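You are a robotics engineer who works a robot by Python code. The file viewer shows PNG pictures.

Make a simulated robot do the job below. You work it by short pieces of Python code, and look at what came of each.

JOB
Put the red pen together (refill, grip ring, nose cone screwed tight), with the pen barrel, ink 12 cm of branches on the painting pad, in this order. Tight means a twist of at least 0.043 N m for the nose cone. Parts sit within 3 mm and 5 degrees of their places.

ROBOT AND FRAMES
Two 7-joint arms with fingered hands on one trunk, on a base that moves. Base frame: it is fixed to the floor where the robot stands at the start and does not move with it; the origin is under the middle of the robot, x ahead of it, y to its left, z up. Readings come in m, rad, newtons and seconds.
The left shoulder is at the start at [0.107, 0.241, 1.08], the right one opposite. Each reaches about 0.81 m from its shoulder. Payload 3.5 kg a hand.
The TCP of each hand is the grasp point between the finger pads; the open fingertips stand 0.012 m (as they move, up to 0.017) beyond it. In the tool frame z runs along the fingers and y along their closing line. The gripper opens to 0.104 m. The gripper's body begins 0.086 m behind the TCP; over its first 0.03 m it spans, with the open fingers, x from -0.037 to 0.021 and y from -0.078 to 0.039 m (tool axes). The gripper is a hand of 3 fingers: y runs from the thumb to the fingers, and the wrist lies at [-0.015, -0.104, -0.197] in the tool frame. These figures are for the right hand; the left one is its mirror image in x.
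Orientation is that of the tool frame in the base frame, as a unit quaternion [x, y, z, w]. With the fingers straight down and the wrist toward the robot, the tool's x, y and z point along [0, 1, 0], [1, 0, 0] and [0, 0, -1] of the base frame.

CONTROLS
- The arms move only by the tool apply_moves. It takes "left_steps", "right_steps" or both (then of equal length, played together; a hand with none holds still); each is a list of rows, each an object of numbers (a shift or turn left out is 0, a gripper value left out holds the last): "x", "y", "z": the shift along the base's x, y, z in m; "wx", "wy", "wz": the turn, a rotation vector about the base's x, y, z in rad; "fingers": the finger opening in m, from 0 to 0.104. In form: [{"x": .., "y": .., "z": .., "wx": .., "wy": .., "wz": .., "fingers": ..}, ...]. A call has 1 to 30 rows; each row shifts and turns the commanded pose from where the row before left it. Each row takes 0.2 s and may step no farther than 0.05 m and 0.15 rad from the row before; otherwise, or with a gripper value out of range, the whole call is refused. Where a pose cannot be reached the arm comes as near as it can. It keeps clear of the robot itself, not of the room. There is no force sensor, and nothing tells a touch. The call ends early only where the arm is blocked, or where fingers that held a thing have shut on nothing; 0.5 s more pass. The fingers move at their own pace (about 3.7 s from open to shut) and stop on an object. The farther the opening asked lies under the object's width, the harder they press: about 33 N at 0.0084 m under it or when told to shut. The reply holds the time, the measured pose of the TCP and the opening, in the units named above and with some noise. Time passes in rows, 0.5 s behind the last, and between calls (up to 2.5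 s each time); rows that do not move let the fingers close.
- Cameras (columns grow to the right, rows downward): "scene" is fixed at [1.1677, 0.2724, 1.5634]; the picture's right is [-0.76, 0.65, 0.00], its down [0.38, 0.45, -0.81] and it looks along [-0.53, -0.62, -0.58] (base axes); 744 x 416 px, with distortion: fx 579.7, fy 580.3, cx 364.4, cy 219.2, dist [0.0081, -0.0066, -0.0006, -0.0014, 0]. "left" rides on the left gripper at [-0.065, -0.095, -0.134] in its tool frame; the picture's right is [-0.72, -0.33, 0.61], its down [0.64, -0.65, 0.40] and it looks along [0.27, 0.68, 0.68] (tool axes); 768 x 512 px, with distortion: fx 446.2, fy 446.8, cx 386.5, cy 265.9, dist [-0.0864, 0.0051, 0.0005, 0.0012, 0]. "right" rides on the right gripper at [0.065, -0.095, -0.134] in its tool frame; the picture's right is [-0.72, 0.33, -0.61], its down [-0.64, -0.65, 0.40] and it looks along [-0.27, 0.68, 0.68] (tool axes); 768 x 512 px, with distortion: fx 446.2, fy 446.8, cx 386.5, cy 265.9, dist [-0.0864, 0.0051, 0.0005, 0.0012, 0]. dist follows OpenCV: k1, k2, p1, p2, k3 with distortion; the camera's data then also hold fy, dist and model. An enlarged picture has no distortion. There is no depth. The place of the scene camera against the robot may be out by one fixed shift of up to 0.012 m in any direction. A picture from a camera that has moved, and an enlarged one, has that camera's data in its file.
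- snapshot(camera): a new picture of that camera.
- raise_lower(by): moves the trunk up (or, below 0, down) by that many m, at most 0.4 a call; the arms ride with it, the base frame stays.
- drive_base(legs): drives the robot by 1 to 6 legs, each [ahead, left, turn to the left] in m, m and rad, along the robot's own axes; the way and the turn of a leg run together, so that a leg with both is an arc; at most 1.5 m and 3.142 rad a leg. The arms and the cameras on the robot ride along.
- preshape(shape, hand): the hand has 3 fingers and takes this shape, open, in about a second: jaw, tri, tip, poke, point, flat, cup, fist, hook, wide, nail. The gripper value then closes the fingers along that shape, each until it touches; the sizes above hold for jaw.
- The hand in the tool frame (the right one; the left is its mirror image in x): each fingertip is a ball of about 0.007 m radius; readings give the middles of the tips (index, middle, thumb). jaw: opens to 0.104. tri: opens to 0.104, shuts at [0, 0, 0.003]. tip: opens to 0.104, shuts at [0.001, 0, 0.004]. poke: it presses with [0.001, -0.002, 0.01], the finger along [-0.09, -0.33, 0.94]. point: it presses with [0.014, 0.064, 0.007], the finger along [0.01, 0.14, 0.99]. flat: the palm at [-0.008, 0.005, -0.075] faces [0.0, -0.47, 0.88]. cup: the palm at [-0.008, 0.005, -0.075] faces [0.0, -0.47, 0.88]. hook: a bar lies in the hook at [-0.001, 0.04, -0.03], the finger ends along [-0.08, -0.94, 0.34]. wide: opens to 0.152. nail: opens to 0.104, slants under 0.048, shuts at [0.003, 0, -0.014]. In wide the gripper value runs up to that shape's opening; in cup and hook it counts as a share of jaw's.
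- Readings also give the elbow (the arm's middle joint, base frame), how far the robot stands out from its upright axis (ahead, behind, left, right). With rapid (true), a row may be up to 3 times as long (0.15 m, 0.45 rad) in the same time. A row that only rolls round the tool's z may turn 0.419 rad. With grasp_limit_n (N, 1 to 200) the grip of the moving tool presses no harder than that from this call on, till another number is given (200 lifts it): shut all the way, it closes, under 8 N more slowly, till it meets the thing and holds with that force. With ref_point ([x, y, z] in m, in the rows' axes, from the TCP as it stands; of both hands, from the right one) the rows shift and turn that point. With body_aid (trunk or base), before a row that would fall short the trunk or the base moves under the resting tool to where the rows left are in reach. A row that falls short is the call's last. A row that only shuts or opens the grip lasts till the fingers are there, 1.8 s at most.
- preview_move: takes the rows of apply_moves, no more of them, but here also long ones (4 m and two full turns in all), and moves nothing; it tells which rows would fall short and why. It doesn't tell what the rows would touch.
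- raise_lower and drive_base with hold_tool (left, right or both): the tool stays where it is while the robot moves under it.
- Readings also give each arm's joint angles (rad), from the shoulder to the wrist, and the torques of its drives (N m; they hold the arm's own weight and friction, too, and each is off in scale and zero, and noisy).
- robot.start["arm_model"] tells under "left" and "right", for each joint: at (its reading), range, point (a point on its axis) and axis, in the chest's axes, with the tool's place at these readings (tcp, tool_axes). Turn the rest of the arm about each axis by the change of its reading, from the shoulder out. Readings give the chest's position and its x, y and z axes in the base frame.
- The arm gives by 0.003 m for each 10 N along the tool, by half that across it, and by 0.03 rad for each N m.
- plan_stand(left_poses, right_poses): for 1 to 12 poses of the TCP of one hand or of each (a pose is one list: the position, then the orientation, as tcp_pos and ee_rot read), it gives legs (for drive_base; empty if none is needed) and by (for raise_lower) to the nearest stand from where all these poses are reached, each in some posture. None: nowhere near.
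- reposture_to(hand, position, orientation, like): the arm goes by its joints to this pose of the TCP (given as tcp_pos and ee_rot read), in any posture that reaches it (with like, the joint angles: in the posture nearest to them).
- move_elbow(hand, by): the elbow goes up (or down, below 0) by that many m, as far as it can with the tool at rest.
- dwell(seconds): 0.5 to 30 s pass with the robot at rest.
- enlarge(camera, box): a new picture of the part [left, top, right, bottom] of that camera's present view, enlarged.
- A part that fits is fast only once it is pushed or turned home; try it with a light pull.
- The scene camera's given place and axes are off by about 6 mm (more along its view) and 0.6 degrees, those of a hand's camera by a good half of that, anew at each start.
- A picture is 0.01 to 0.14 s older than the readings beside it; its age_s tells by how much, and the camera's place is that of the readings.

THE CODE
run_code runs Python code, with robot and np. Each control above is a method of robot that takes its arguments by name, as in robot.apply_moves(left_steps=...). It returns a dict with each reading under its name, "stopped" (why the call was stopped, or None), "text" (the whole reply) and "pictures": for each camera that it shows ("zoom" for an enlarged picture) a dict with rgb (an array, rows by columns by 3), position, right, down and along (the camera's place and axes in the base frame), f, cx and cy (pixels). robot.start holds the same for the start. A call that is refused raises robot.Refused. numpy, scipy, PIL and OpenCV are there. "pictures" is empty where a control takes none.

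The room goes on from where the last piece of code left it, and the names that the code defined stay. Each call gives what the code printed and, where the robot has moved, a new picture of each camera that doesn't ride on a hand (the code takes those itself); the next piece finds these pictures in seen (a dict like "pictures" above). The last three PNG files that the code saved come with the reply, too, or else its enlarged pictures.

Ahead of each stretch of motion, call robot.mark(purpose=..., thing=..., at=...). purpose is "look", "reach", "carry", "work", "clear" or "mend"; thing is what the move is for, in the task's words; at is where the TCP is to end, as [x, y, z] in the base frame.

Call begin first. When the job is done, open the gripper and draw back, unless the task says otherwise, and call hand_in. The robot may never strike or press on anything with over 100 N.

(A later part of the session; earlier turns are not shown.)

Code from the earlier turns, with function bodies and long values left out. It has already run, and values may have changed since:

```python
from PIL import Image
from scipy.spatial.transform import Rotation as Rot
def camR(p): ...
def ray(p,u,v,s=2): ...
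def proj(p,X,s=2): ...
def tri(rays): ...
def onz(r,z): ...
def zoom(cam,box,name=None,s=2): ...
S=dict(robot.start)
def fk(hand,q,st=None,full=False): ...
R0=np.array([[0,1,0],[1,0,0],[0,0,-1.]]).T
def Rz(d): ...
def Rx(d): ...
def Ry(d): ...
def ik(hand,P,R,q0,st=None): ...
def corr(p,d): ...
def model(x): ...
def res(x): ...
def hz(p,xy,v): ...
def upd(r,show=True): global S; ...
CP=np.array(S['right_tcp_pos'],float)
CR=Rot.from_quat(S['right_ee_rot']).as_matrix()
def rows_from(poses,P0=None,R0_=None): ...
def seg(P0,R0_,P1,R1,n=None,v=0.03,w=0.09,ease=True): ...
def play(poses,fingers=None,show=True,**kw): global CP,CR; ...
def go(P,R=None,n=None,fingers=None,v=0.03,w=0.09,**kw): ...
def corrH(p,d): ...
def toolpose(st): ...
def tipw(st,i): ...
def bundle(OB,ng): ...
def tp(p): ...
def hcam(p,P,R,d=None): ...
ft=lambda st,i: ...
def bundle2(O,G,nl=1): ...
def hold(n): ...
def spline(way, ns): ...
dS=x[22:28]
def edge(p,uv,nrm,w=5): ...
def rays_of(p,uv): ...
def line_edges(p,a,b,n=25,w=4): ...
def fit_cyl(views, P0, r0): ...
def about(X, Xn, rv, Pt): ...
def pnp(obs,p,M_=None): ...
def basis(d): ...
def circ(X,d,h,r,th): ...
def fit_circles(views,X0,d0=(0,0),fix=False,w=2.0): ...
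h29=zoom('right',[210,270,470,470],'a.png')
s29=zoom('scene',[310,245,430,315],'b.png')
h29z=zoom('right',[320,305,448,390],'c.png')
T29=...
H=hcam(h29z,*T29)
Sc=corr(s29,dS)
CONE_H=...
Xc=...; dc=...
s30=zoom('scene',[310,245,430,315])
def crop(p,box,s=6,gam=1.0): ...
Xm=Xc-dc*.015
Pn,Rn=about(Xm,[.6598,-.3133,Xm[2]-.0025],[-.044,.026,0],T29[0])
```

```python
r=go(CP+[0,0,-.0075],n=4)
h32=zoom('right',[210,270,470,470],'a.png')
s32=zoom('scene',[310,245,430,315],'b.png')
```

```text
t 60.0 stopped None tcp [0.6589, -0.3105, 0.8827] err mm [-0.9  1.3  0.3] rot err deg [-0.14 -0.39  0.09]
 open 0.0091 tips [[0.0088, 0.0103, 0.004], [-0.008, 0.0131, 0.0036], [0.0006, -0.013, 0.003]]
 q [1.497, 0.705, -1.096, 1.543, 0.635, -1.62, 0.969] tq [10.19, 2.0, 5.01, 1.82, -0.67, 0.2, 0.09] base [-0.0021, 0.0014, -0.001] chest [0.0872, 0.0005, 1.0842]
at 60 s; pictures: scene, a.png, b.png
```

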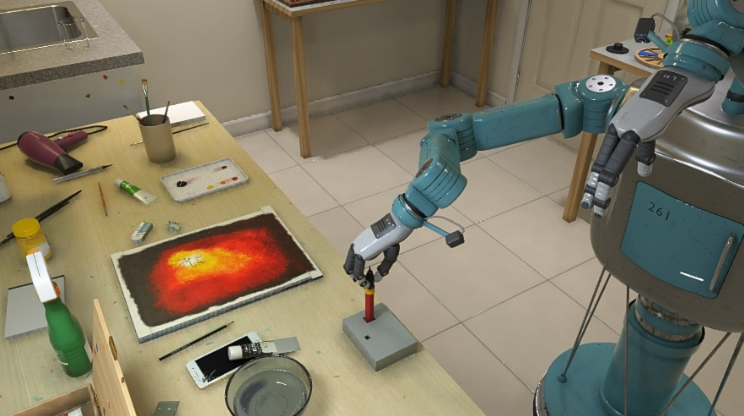

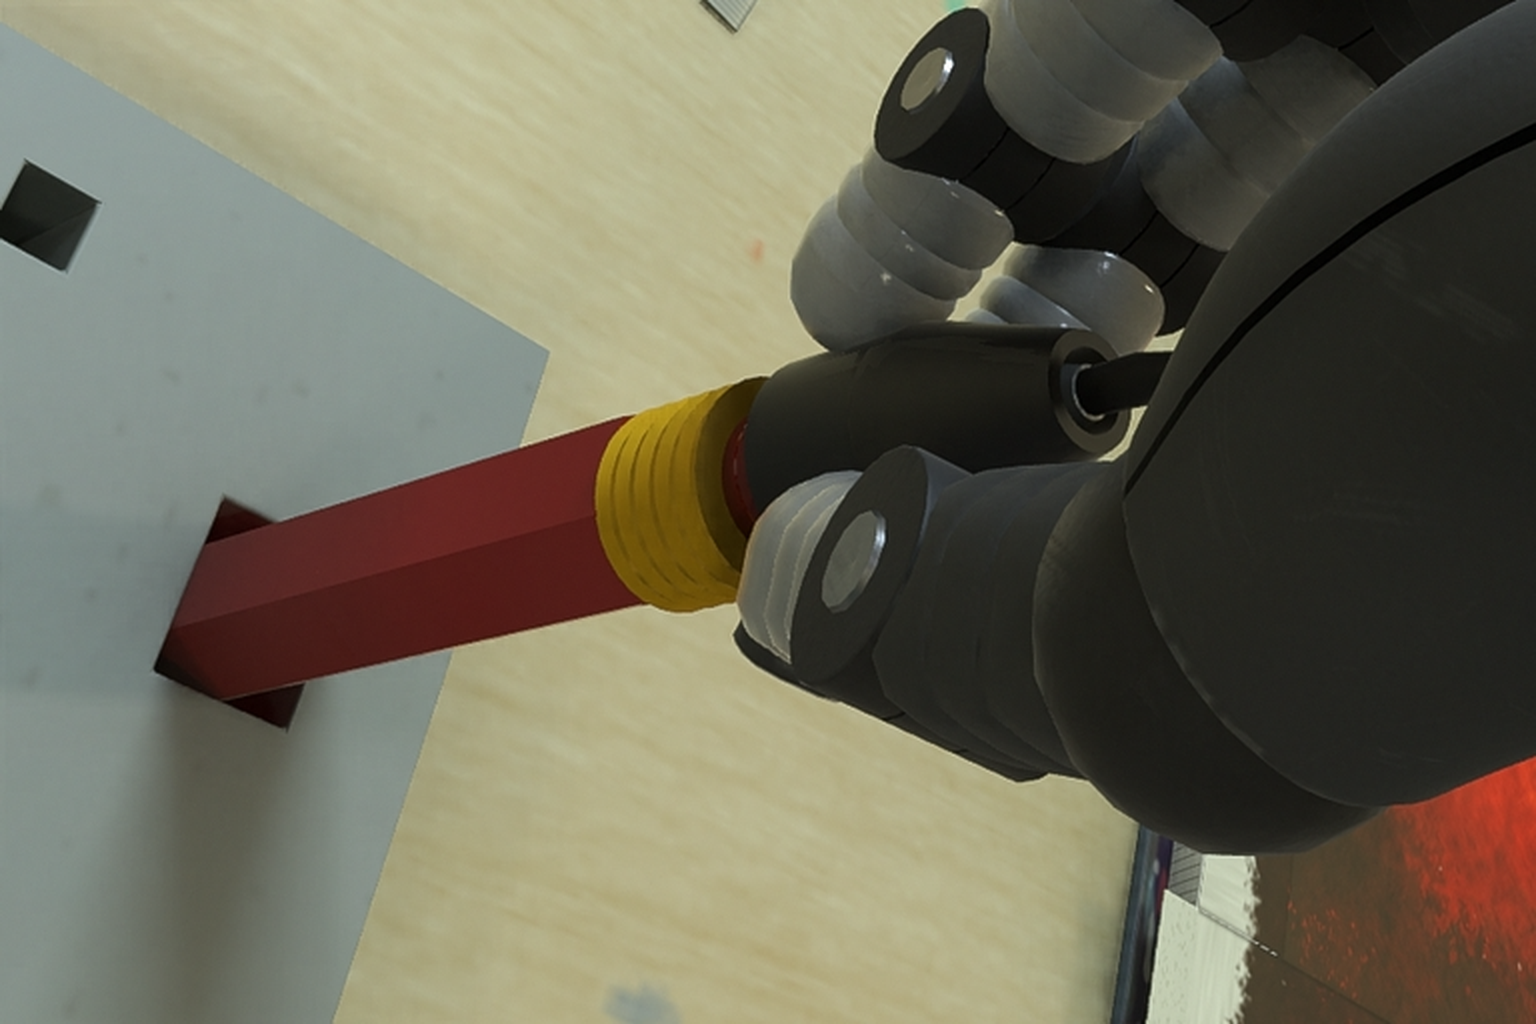

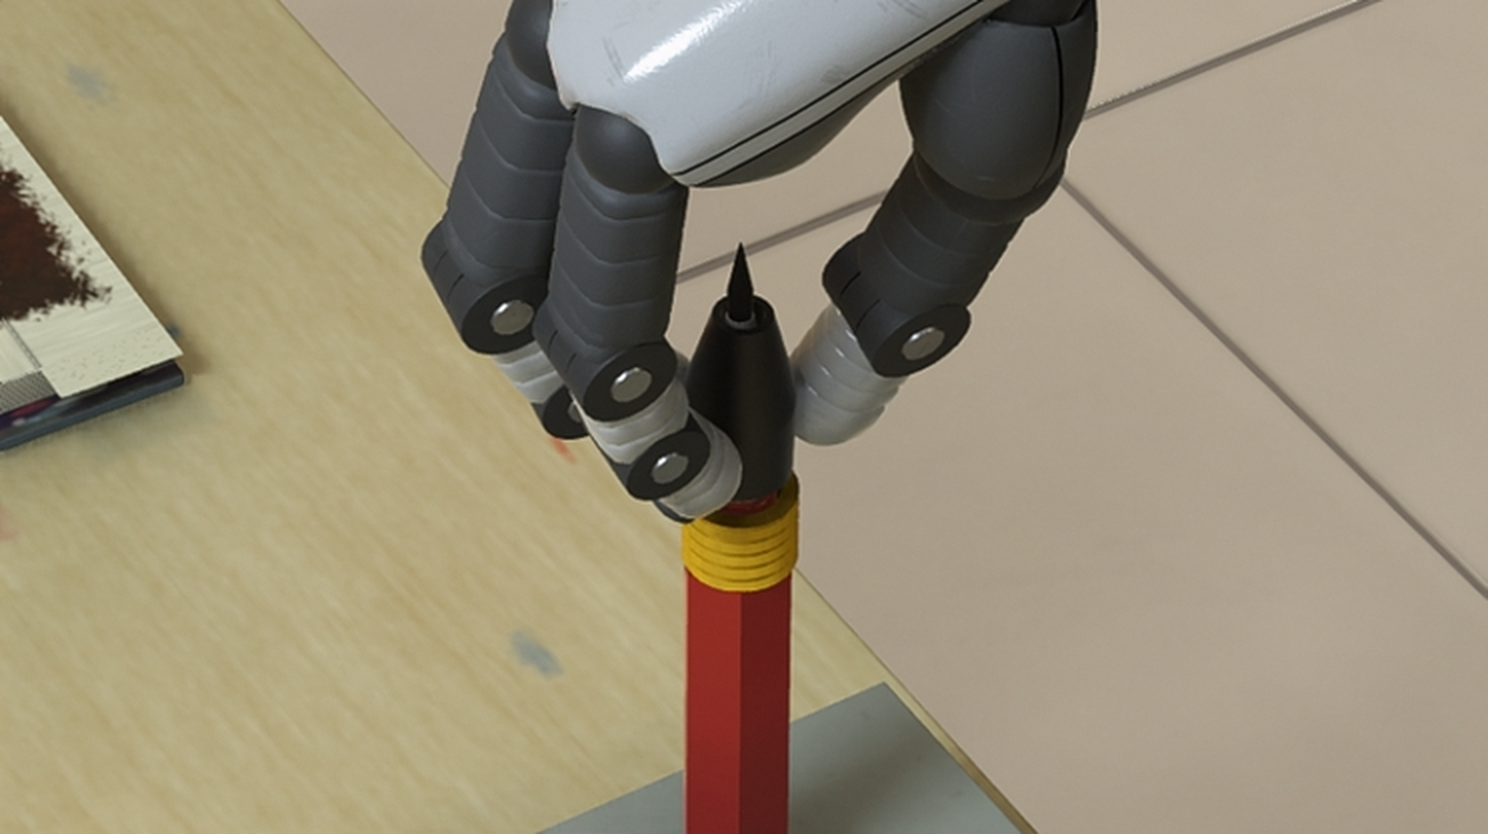

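```python
r=go(CP+[.0003,-.0001,-.003],n=3)
h33=zoom('right',[210,270,470,470],'a.png')
s33=zoom('scene',[310,245,430,315],'b.png')
```

```text
t 61.1 stopped None tcp [0.6604, -0.3108, 0.8807] err mm [0.3 1.1 1.3] rot err deg [-0.14 -0.39  0.09]
 open 0.0092 tips [[0.0088, 0.0103, 0.004], [-0.008, 0.0131, 0.0036], [-0.0004, -0.0126, 0.0027]]
 q [1.494, 0.702, -1.096, 1.536, 0.632, -1.614, 0.97] tq [9.32, 1.62, 4.11, 1.33, -0.28, 0.13, 0.02] base [-0.0021, 0.0014, -0.001] chest [0.0869, 0.0006, 1.0843]
at 61 s; pictures: scene, a.png, b.png
```

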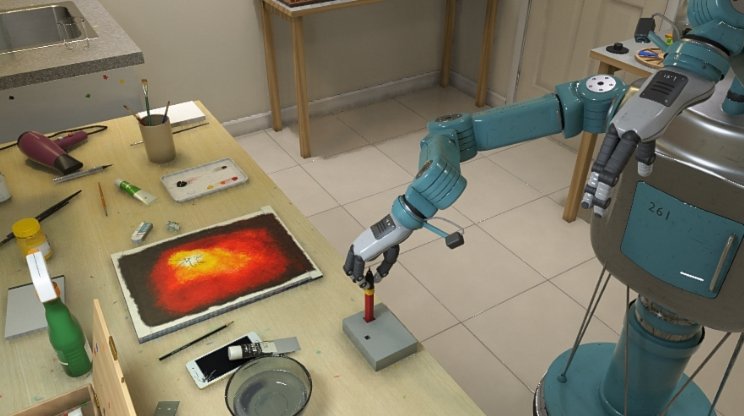

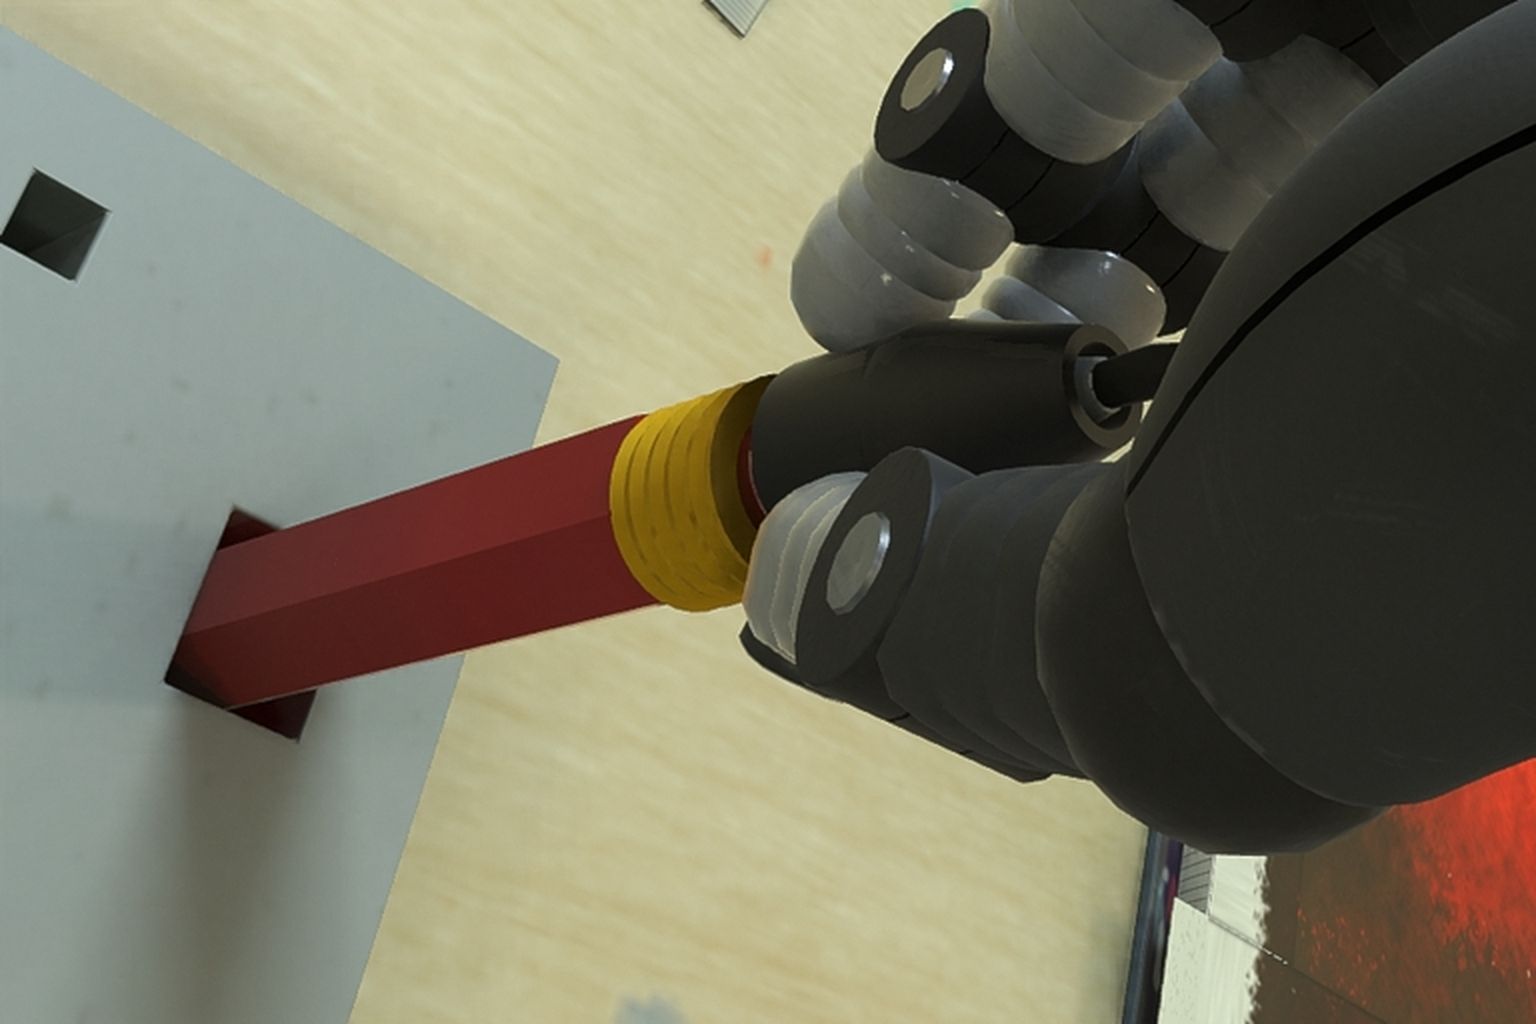

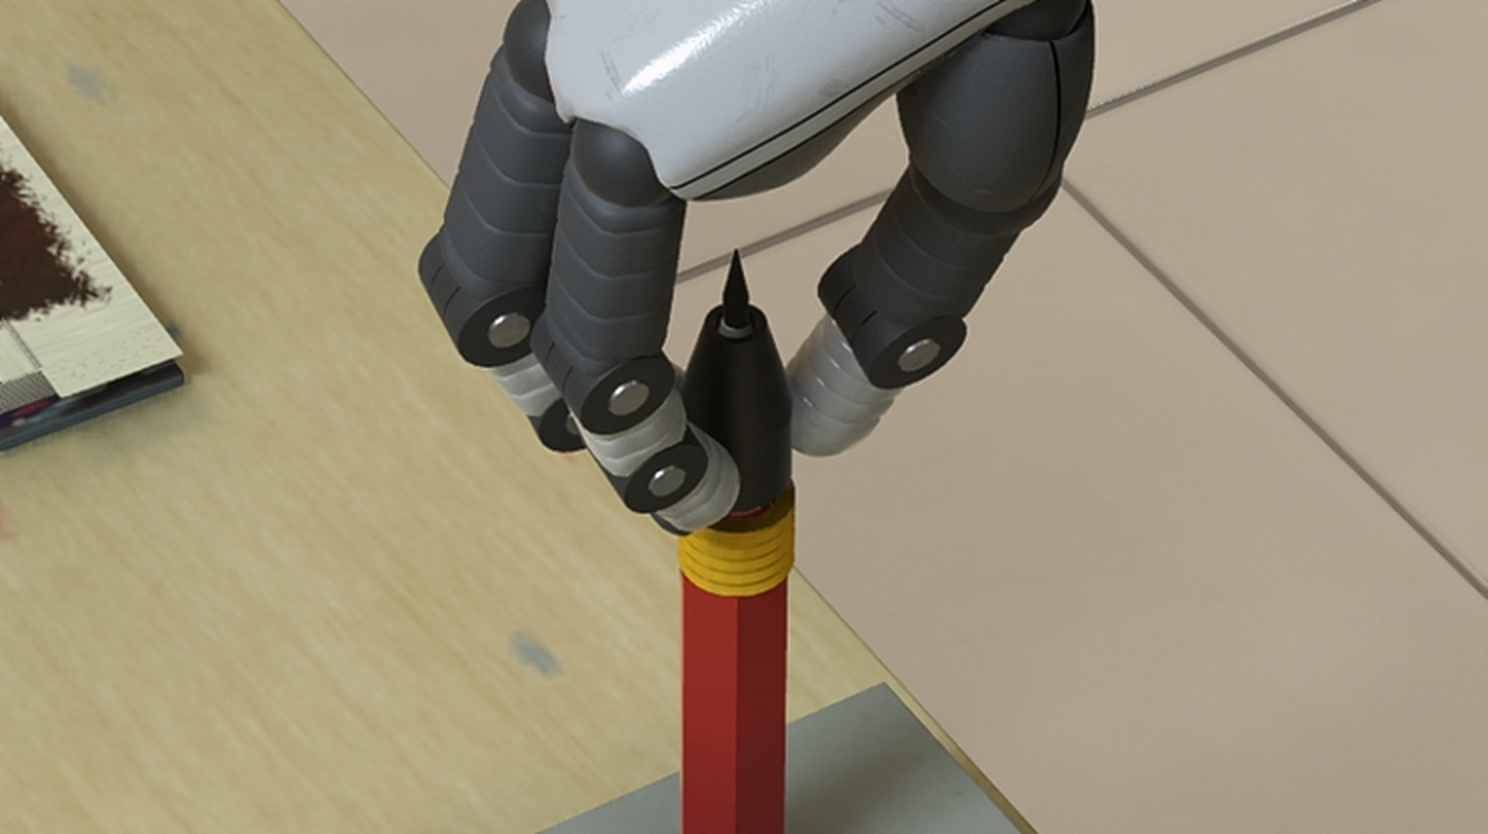

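```python
def turn_poses(deg,axis,dz=0,shift=(0,0),step=7.5):
    n=int(np.ceil(abs(deg)/step))+2
    w=np.ones(n);w[0]=w[-1]=.35;w[1]=w[-2]=.75;ts=np.cumsum(w)/w.sum()
    a=np.r_[axis,CP[2]];return [(a+Rz(deg*t)@(CP-a)+np.r_[np.array(shift)*min(1,3*t),dz*t],Rz(deg*t)@CR) for t in ts]
axis=CP[:2]+[.0007,-.0018]
ps=turn_poses(-100,axis)
print(robot.preview_move(right_steps=rows_from(ps))['text']);print(np.degrees(np.cumsum([r['wz'] for r in rows_from(ps)])))
q=np.array(S['right_joint angles'])
for p,R in ps:
    q,e=ik('right',p,R,q);print(q.round(2),round(e,3))
```

```text
right hand would fall short: row 12, 13, 14, 15 (row 12: the arm is stretched; short by 0.001 m and 0.087 rad; no clear posture reaches the last pose from here; it does with the base 0.1 m ahead and 0.0 to the left; it does with the tool turned by [0.122, -0.506, -0.052] rad about the base axes; with body_aid the robot looks for a place from which the rows are in reach)
right fingertips at the last pose, as now bent (base frame): [[0.663, -0.327, 0.875], [0.648, -0.32, 0.878], [0.667, -0.302, 0.877]]
[  -2.4648   -7.7465  -14.7887  -21.831   -28.8732  -35.9155  -42.9577  -50.      -57.0423  -64.0845  -71.1268  -78.169   -85.2113  -92.2535  -97.5352
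 -100.    ]
[ 1.5   0.68 -1.1   1.51  0.62 -1.64  0.99] 0.0
[ 1.51  0.65 -1.1   1.48  0.6  -1.69  1.06] 0.0
[ 1.52  0.6  -1.11  1.42  0.57 -1.76  1.15] 0.0
[ 1.53  0.56 -1.11  1.35  0.55 -1.83  1.23] 0.0
[ 1.55  0.51 -1.11  1.27  0.52 -1.88  1.3 ] 0.0
[ 1.56  0.45 -1.11  1.18  0.51 -1.93  1.37] 0.0
[ 1.58  0.4  -1.1   1.08  0.49 -1.97  1.44] 0.0
[ 1.6   0.34 -1.1   0.96  0.48 -2.    1.51] 0.0
[ 1.63  0.28 -1.11  0.82  0.49 -2.01  1.57] 0.0
[ 1.67  0.21 -1.1   0.64  0.48 -2.    1.62] 0.0
[ 1.74  0.07 -1.11  0.3   0.46 -1.91  1.63] 0.0
[ 1.77  0.03 -1.1   0.2   0.48 -1.91  1.71] 0.083
[ 1.77  0.04 -1.1   0.2   0.51 -1.94  1.81] 0.167
[ 1.77  0.05 -1.1   0.2   0.55 -1.98  1.92] 0.246
[ 1.78  0.06 -1.1   0.2   0.59 -2.    2.  ] 0.302
[ 1.78  0.07 -1.16  0.2   0.67 -2.01  2.05] 0.327
at 61 s; pictures: scene
```

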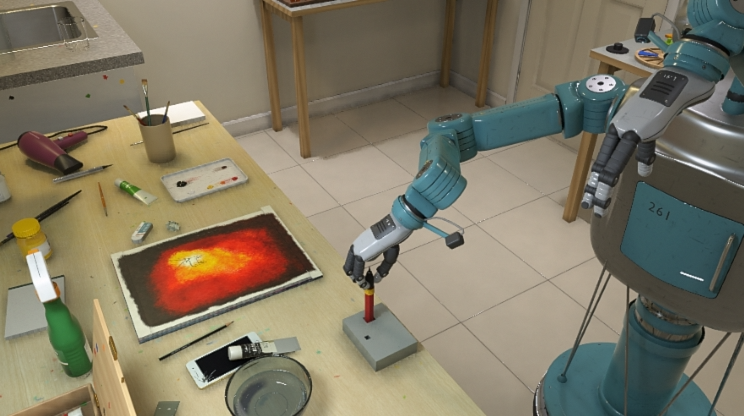

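```python
robot.mark(purpose='work',thing='nose cone',at=list(CP))
r=play(turn_poses(-55,axis,dz=-.0002,shift=(-.0006,-.0002)))
axis=axis+[-.0006,-.0002]
h34=zoom('right',[210,270,470,470],'a.png')
s34=zoom('scene',[310,245,430,315],'b.png')
```

```text
t 63.5 stopped None tcp [0.6606, -0.312, 0.8807] err mm [-0.6  0.2  1.5] rot err deg [-0.05 -0.08 -0.14]
 open 0.0083 tips [[0.0074, 0.0106, 0.0039], [-0.0096, 0.0131, 0.0046], [-0.0004, -0.0126, 0.0027]]
 q [1.627, 0.312, -1.121, 0.887, 0.504, -2.014, 1.569] tq [11.23, -0.1, 2.79, 1.2, -0.29, -0.18, 0.02] base [-0.0021, 0.0014, -0.001] chest [0.0868, 0.0007, 1.0846]
at 64 s; pictures: scene, a.png, b.png
```

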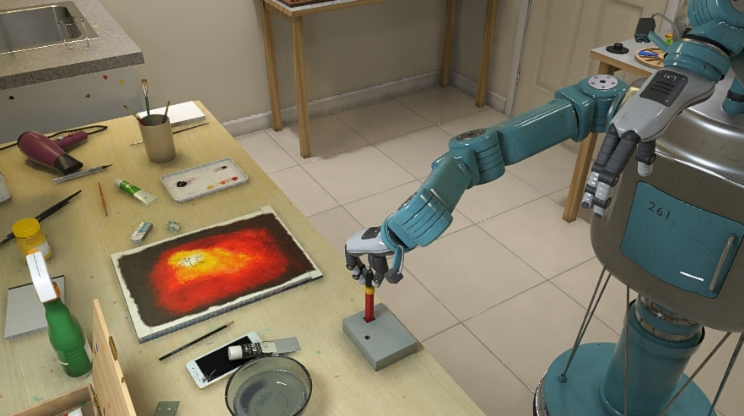

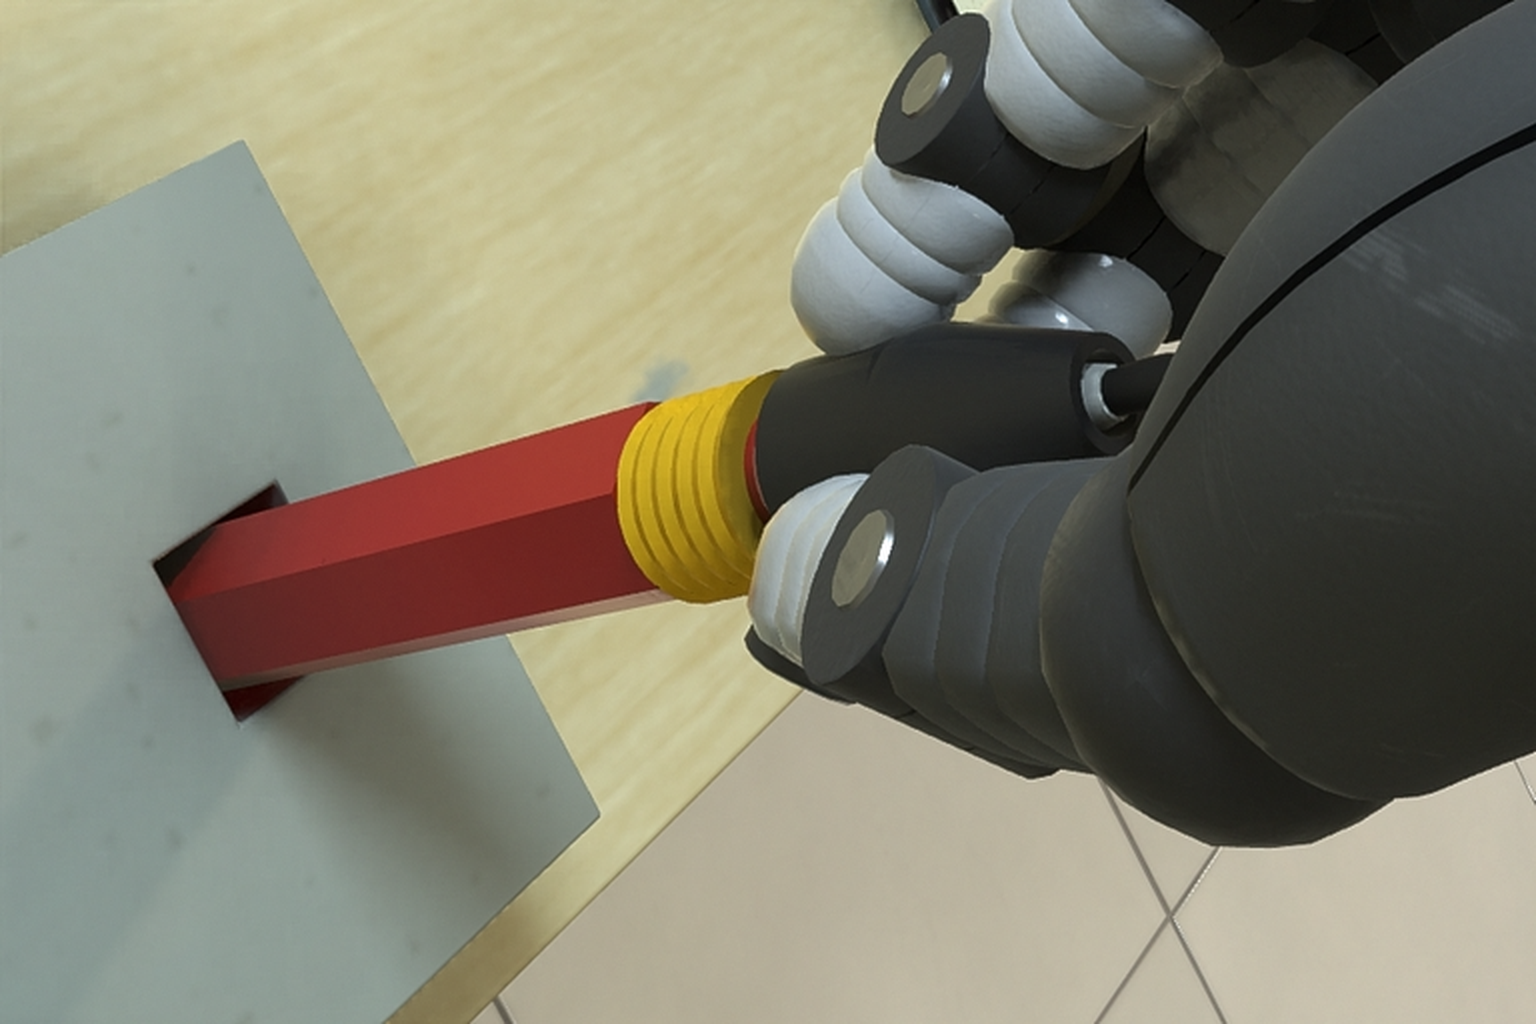

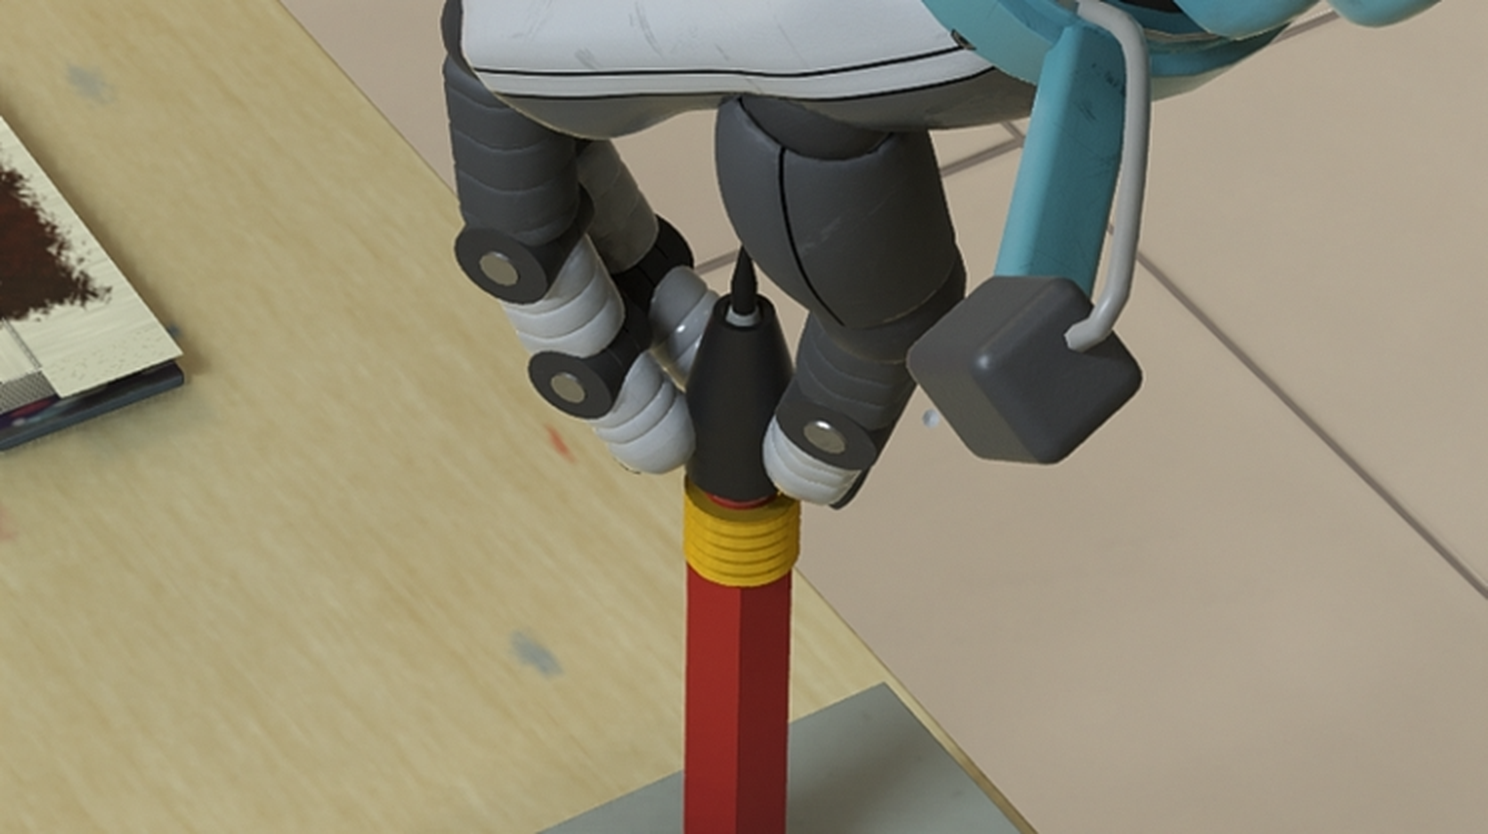

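```python
axis=np.array([.6603,-.3136]);off=np.array([-.0003,.0008,0])
def at(yaw,z):
    R=Rz(yaw)@R0;return np.r_[axis,z]-R@off,R
def sweep(P1,R1,step=8.0):
    rv=Rot.from_matrix(R1@CR.T).as_rotvec();n=int(np.ceil(np.degrees(np.linalg.norm(rv))/step))+2
    w=np.ones(n);w[0]=w[-1]=.35;w[1]=w[-2]=.75;ts=np.cumsum(w)/w.sum()
    return [(CP+(P1-CP)*t,Rot.from_rotvec(rv*t).as_matrix()@CR) for t in ts]
ps=hold(1)+sweep(*at(65,.8798))
print(len(ps),robot.preview_move(right_steps=rows_from(ps))['text'])
r=play(ps,fingers=0.025)
h35=zoom('right',[210,270,470,470],'a.png')
s35=zoom('scene',[310,245,430,315],'b.png')
```

```text
21 every row is in reach
right fingertips at the last pose, as now bent (base frame): [[0.656, -0.3, 0.876], [0.673, -0.306, 0.876], [0.655, -0.325, 0.877]]
t 69.1 stopped None tcp [0.6579, -0.3138, 0.8802] err mm [-1.8  0.4  0.4] rot err deg [-0.05 -0.22  0.29]
 open 0.0258 tips [[0.0085, 0.0188, 0.0031], [-0.0097, 0.0197, 0.0043], [-0.0006, -0.022, 0.0033]]
 q [1.536, 0.675, -0.892, 0.892, 1.63, -1.461, -1.023] tq [11.39, 1.91, 3.7, 2.46, 0.54, 0.14, 0.02] base [-0.0021, 0.0014, -0.001] chest [0.0871, -0.0015, 1.0832]
at 69 s; pictures: scene, a.png, b.png
```

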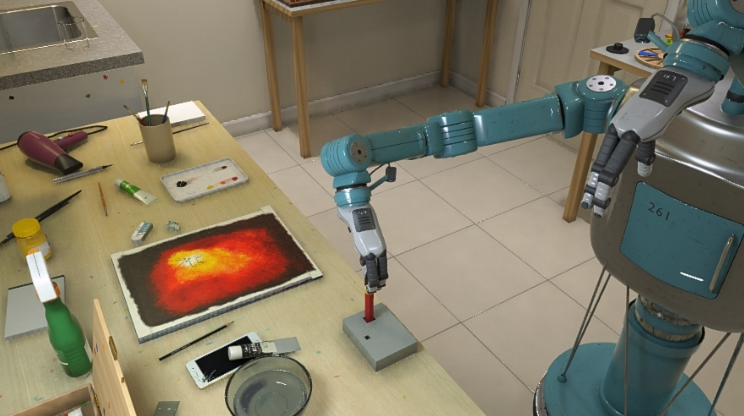

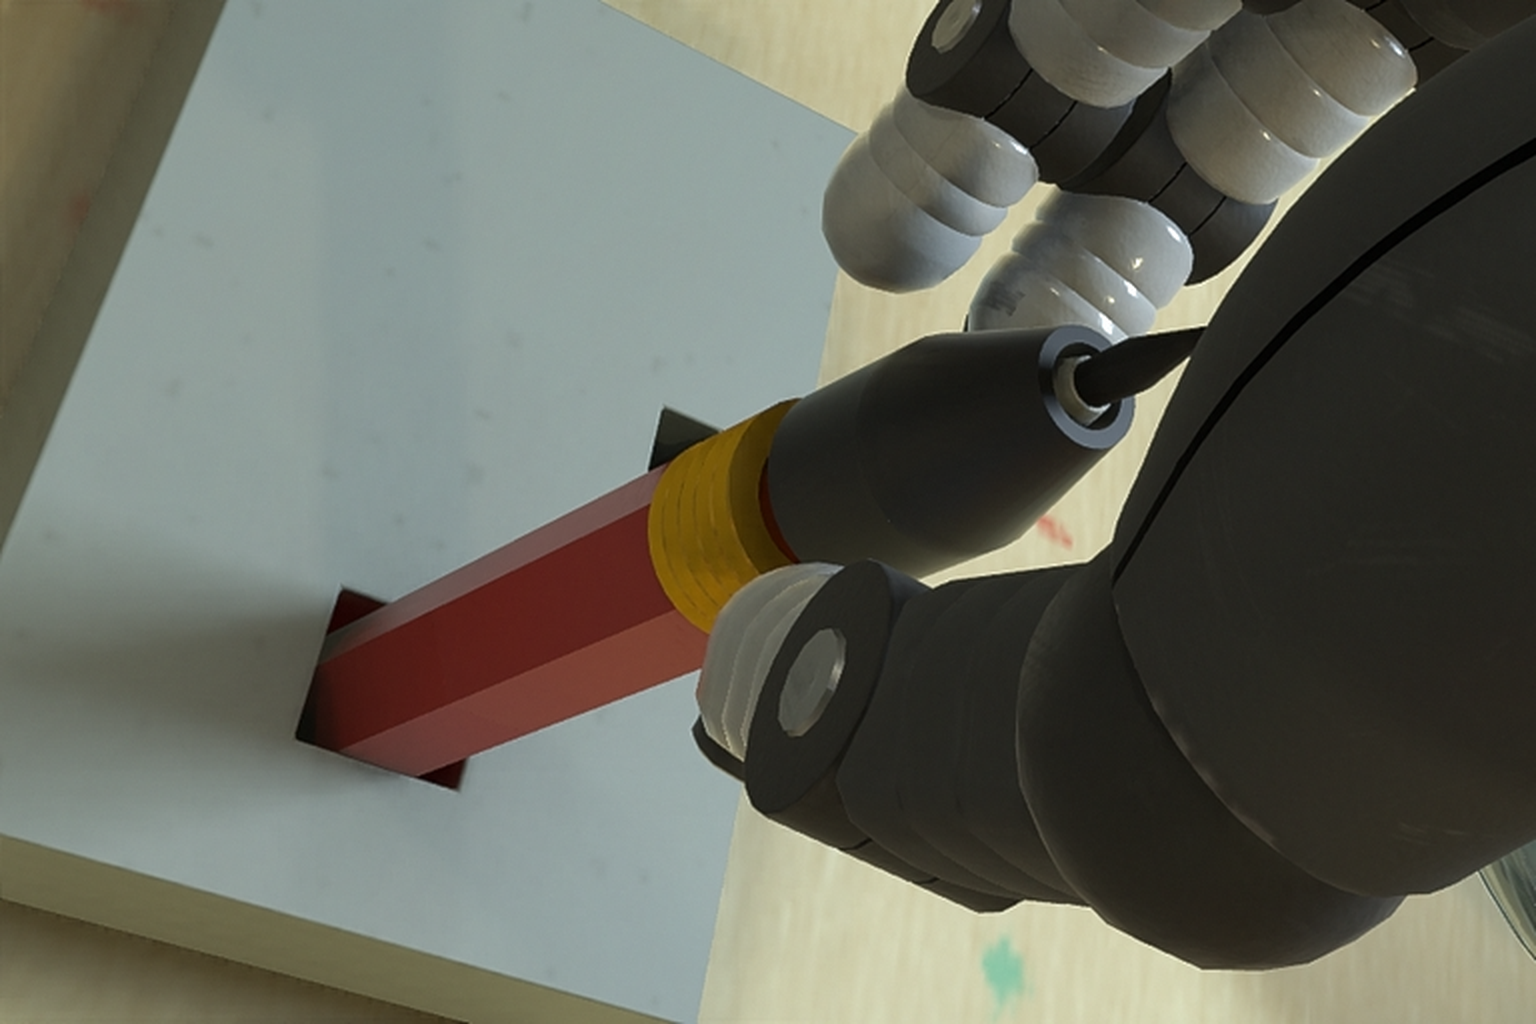

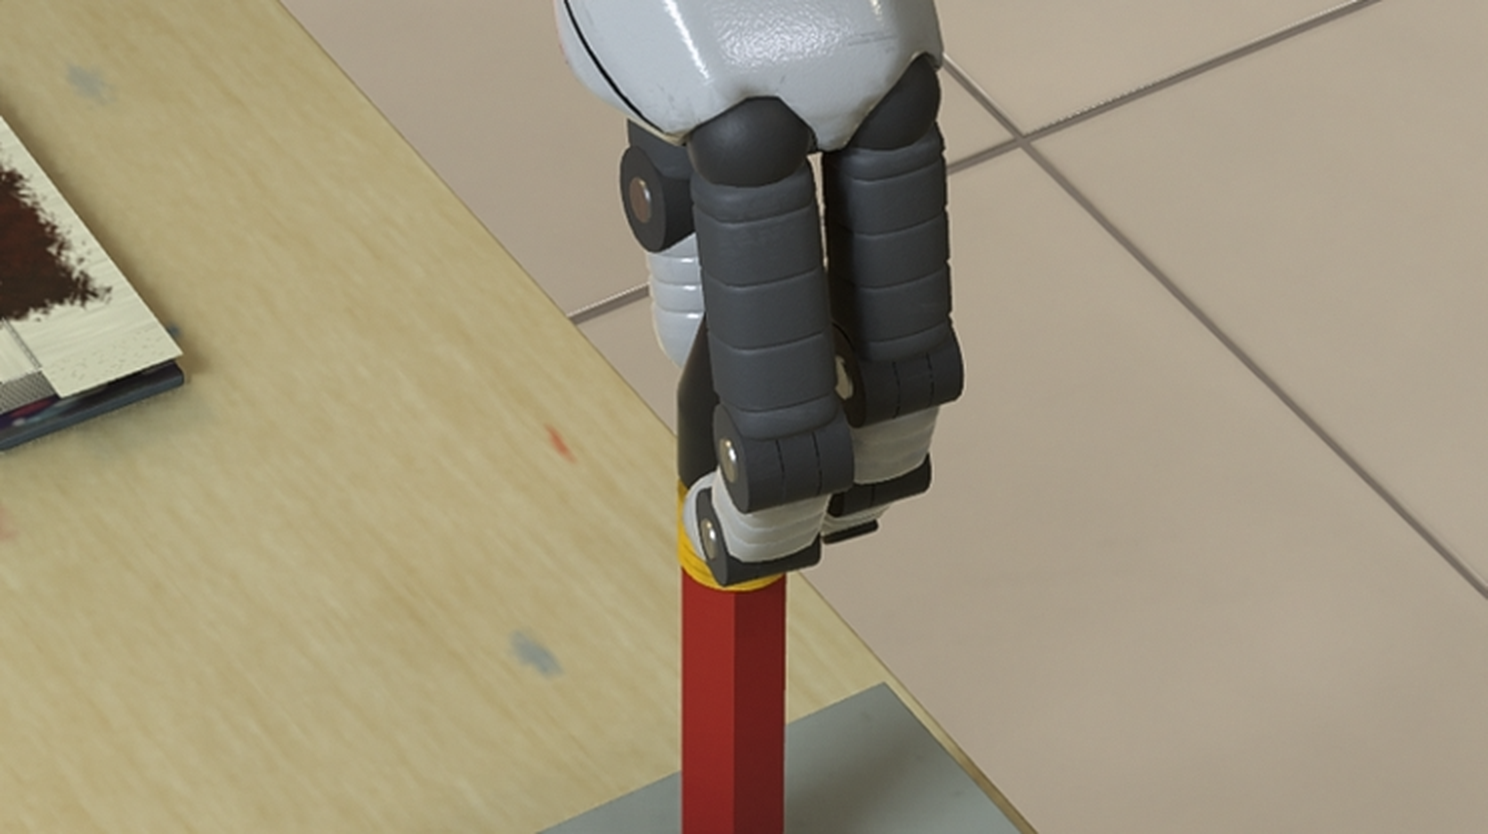

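```python
T35=pnp([('s_mp',341,584),('s_mm',294,740),('s_pm',461,793),('r_mp',664,405)],h35)
X=onz(ray(hcam(h35,*T35),1086,386),.898);print(X,T35[1].T@(X-T35[0]))
ps=hold(1)+sweep(*at(-80,.8780))
print(robot.preview_move(right_steps=rows_from(ps))['text'])
r=play(ps,fingers=0.0,grasp_limit_n=6)
h36=zoom('right',[210,270,470,470],'a.png')
s36=zoom('scene',[310,245,430,315],'b.png')
```

```text
pnp d [-0.0009  0.0011 -0.0003  0.004  -0.0031  0.0047] res [ 0.5  2.5  0.4 -0.9 -2.1 -1.7  0.6 -0.1]
[ 0.6603 -0.3141  0.898 ] [-0.0018 -0.0002 -0.0185]
every row is in reach
right fingertips at the last pose, as now bent (base frame): [[0.671, -0.329, 0.874], [0.654, -0.333, 0.874], [0.655, -0.291, 0.875]]
t 74.9 stopped None tcp [0.6587, -0.312, 0.8796] err mm [-1.8  0.8  1.6] rot err deg [-0.1  -0.12  0.1 ]
 open 0.0066 tips [[0.009, 0.0083, 0.0037], [-0.0096, 0.0112, 0.0043], [0.0, -0.0151, 0.0027]]
 q [1.56, 0.436, -1.082, 1.147, 0.541, -2.014, 1.777] tq [10.54, -0.01, 3.37, 1.47, -0.25, -0.18, 0.03] base [-0.0021, 0.0014, -0.001] chest [0.0883, 0.0007, 1.0848]
at 75 s; pictures: scene, a.png, b.png
```

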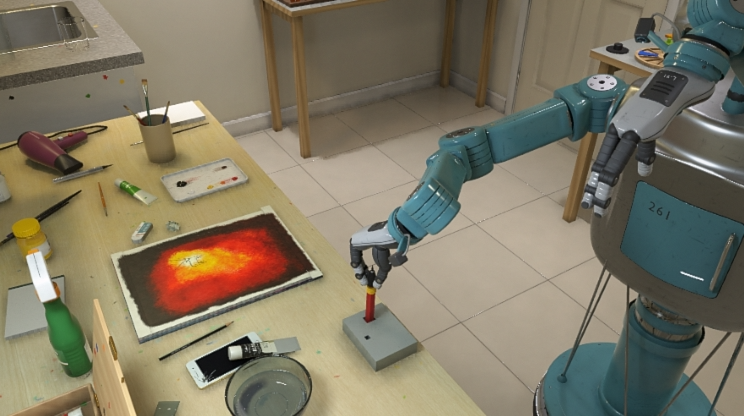

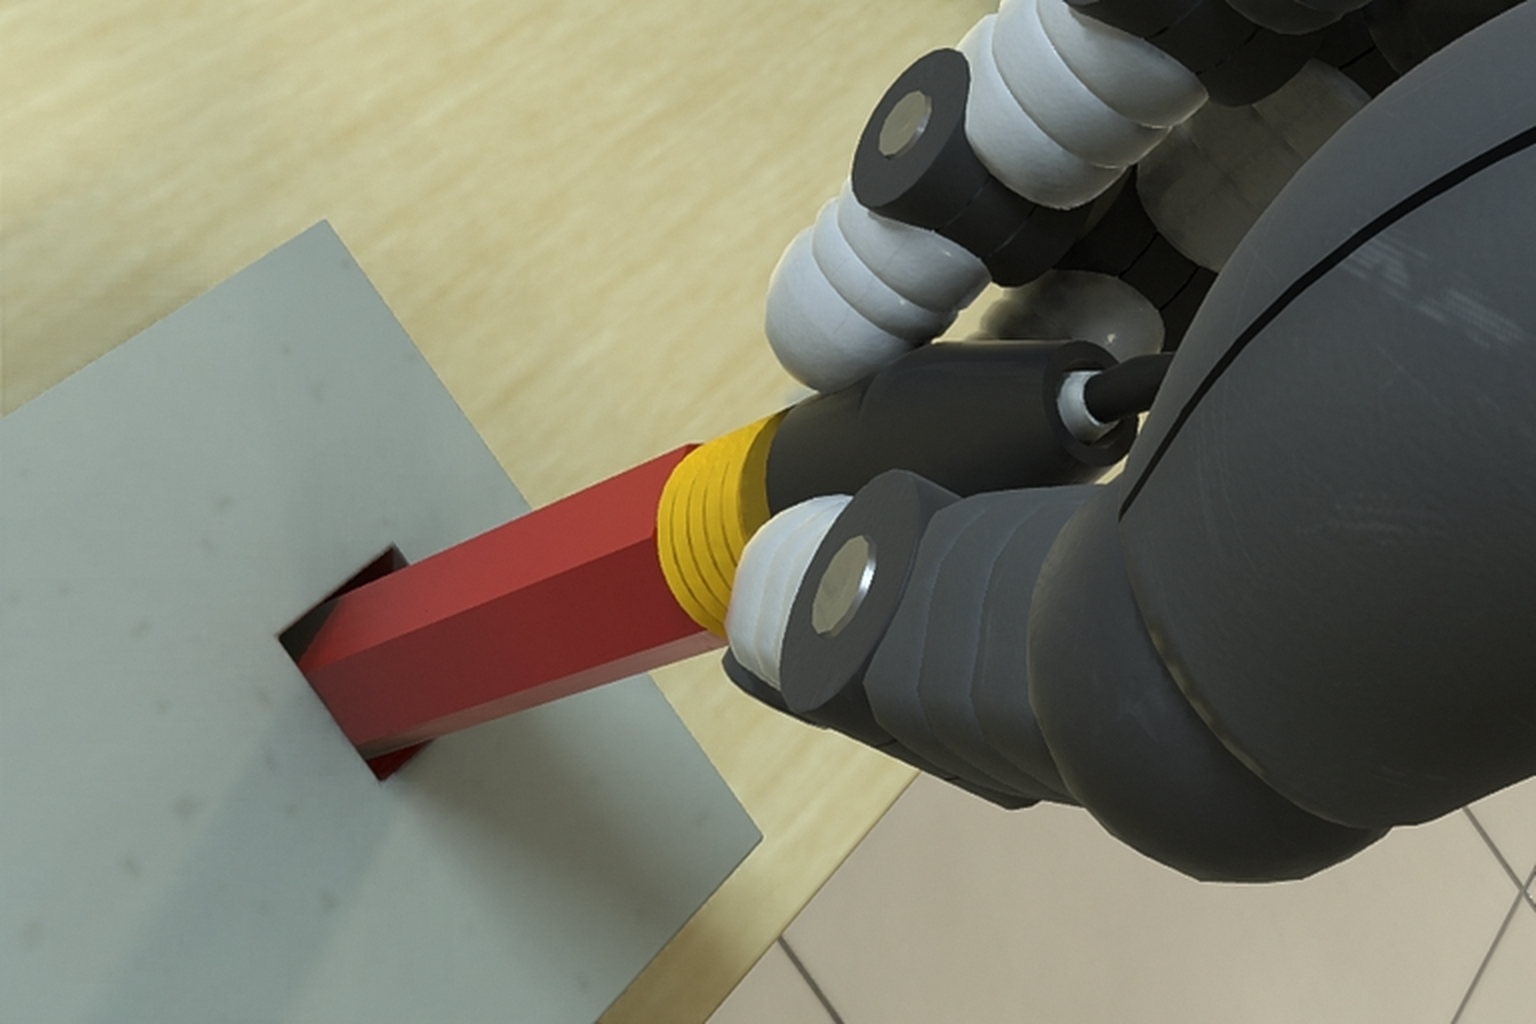

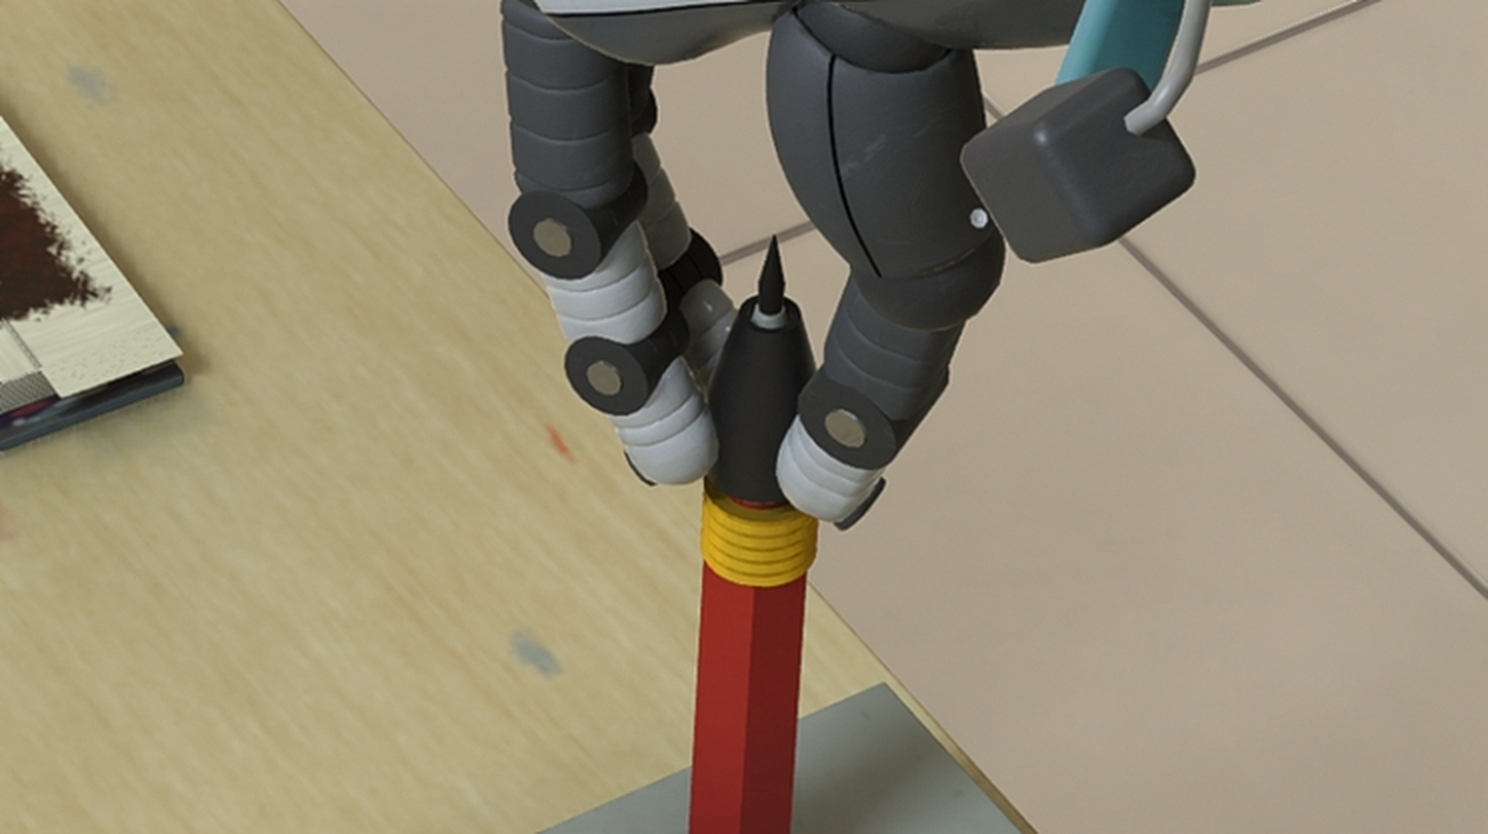

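```python
def strip(ps,name='a.png',gam=.6):
    Image.fromarray(np.hstack([crop(p,[670,220,830,600],5,gam) for p in ps])).save(name)
strip([s32,s33,s34,s36])
def gap(p):
    a=p['rgb'].astype(float)[200:320,320:430];y=(a[...,0]>90)&(a[...,1]>.6*a[...,0])&(a[...,2]<.33*a[...,0])
    v,u=np.nonzero(y);vb=v.max();uc=int(round(u[v>vb-4].mean()))+320;vb+=200
    col=p['rgb'].astype(float)[:,uc-1:uc+4].mean(1)
    g=col[:,1];k=np.arange(vb-3,vb+4);w=np.clip(g[k]-g[k+1],0,None)**2;rb=((k+.5)*w).sum()/w.sum()
    return uc,round(rb,2),[(int(i),)+tuple(col[i].round().astype(int).tolist()) for i in range(vb-48,vb-33)]
for p in[s34,s36]:print(gap(p))
```

```text
(371, np.float64(292.63), [(244, 39, 37, 32), (245, 38, 37, 32), (246, 38, 37, 32), (247, 39, 37, 33), (248, 40, 37, 32), (249, 44, 34, 28), (250, 55, 30, 24), (251, 87, 47, 38), (252, 96, 44, 35), (253, 84, 30, 16), (254, 89, 43, 14), (255, 107, 74, 27), (256, 106, 81, 23), (257, 104, 82, 20), (258, 103, 82, 18)])
(380, np.float64(292.65), [(244, 37, 37, 32), (245, 37, 37, 32), (246, 38, 37, 33), (247, 37, 36, 32), (248, 37, 37, 32), (249, 38, 36, 31), (250, 44, 34, 28), (251, 62, 39, 32), (252, 71, 35, 25), (253, 66, 25, 9), (254, 74, 39, 9), (255, 100, 73, 27), (256, 101, 79, 22), (257, 99, 79, 19), (258, 98, 79, 18)])
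at 75 s; pictures: a.png
```

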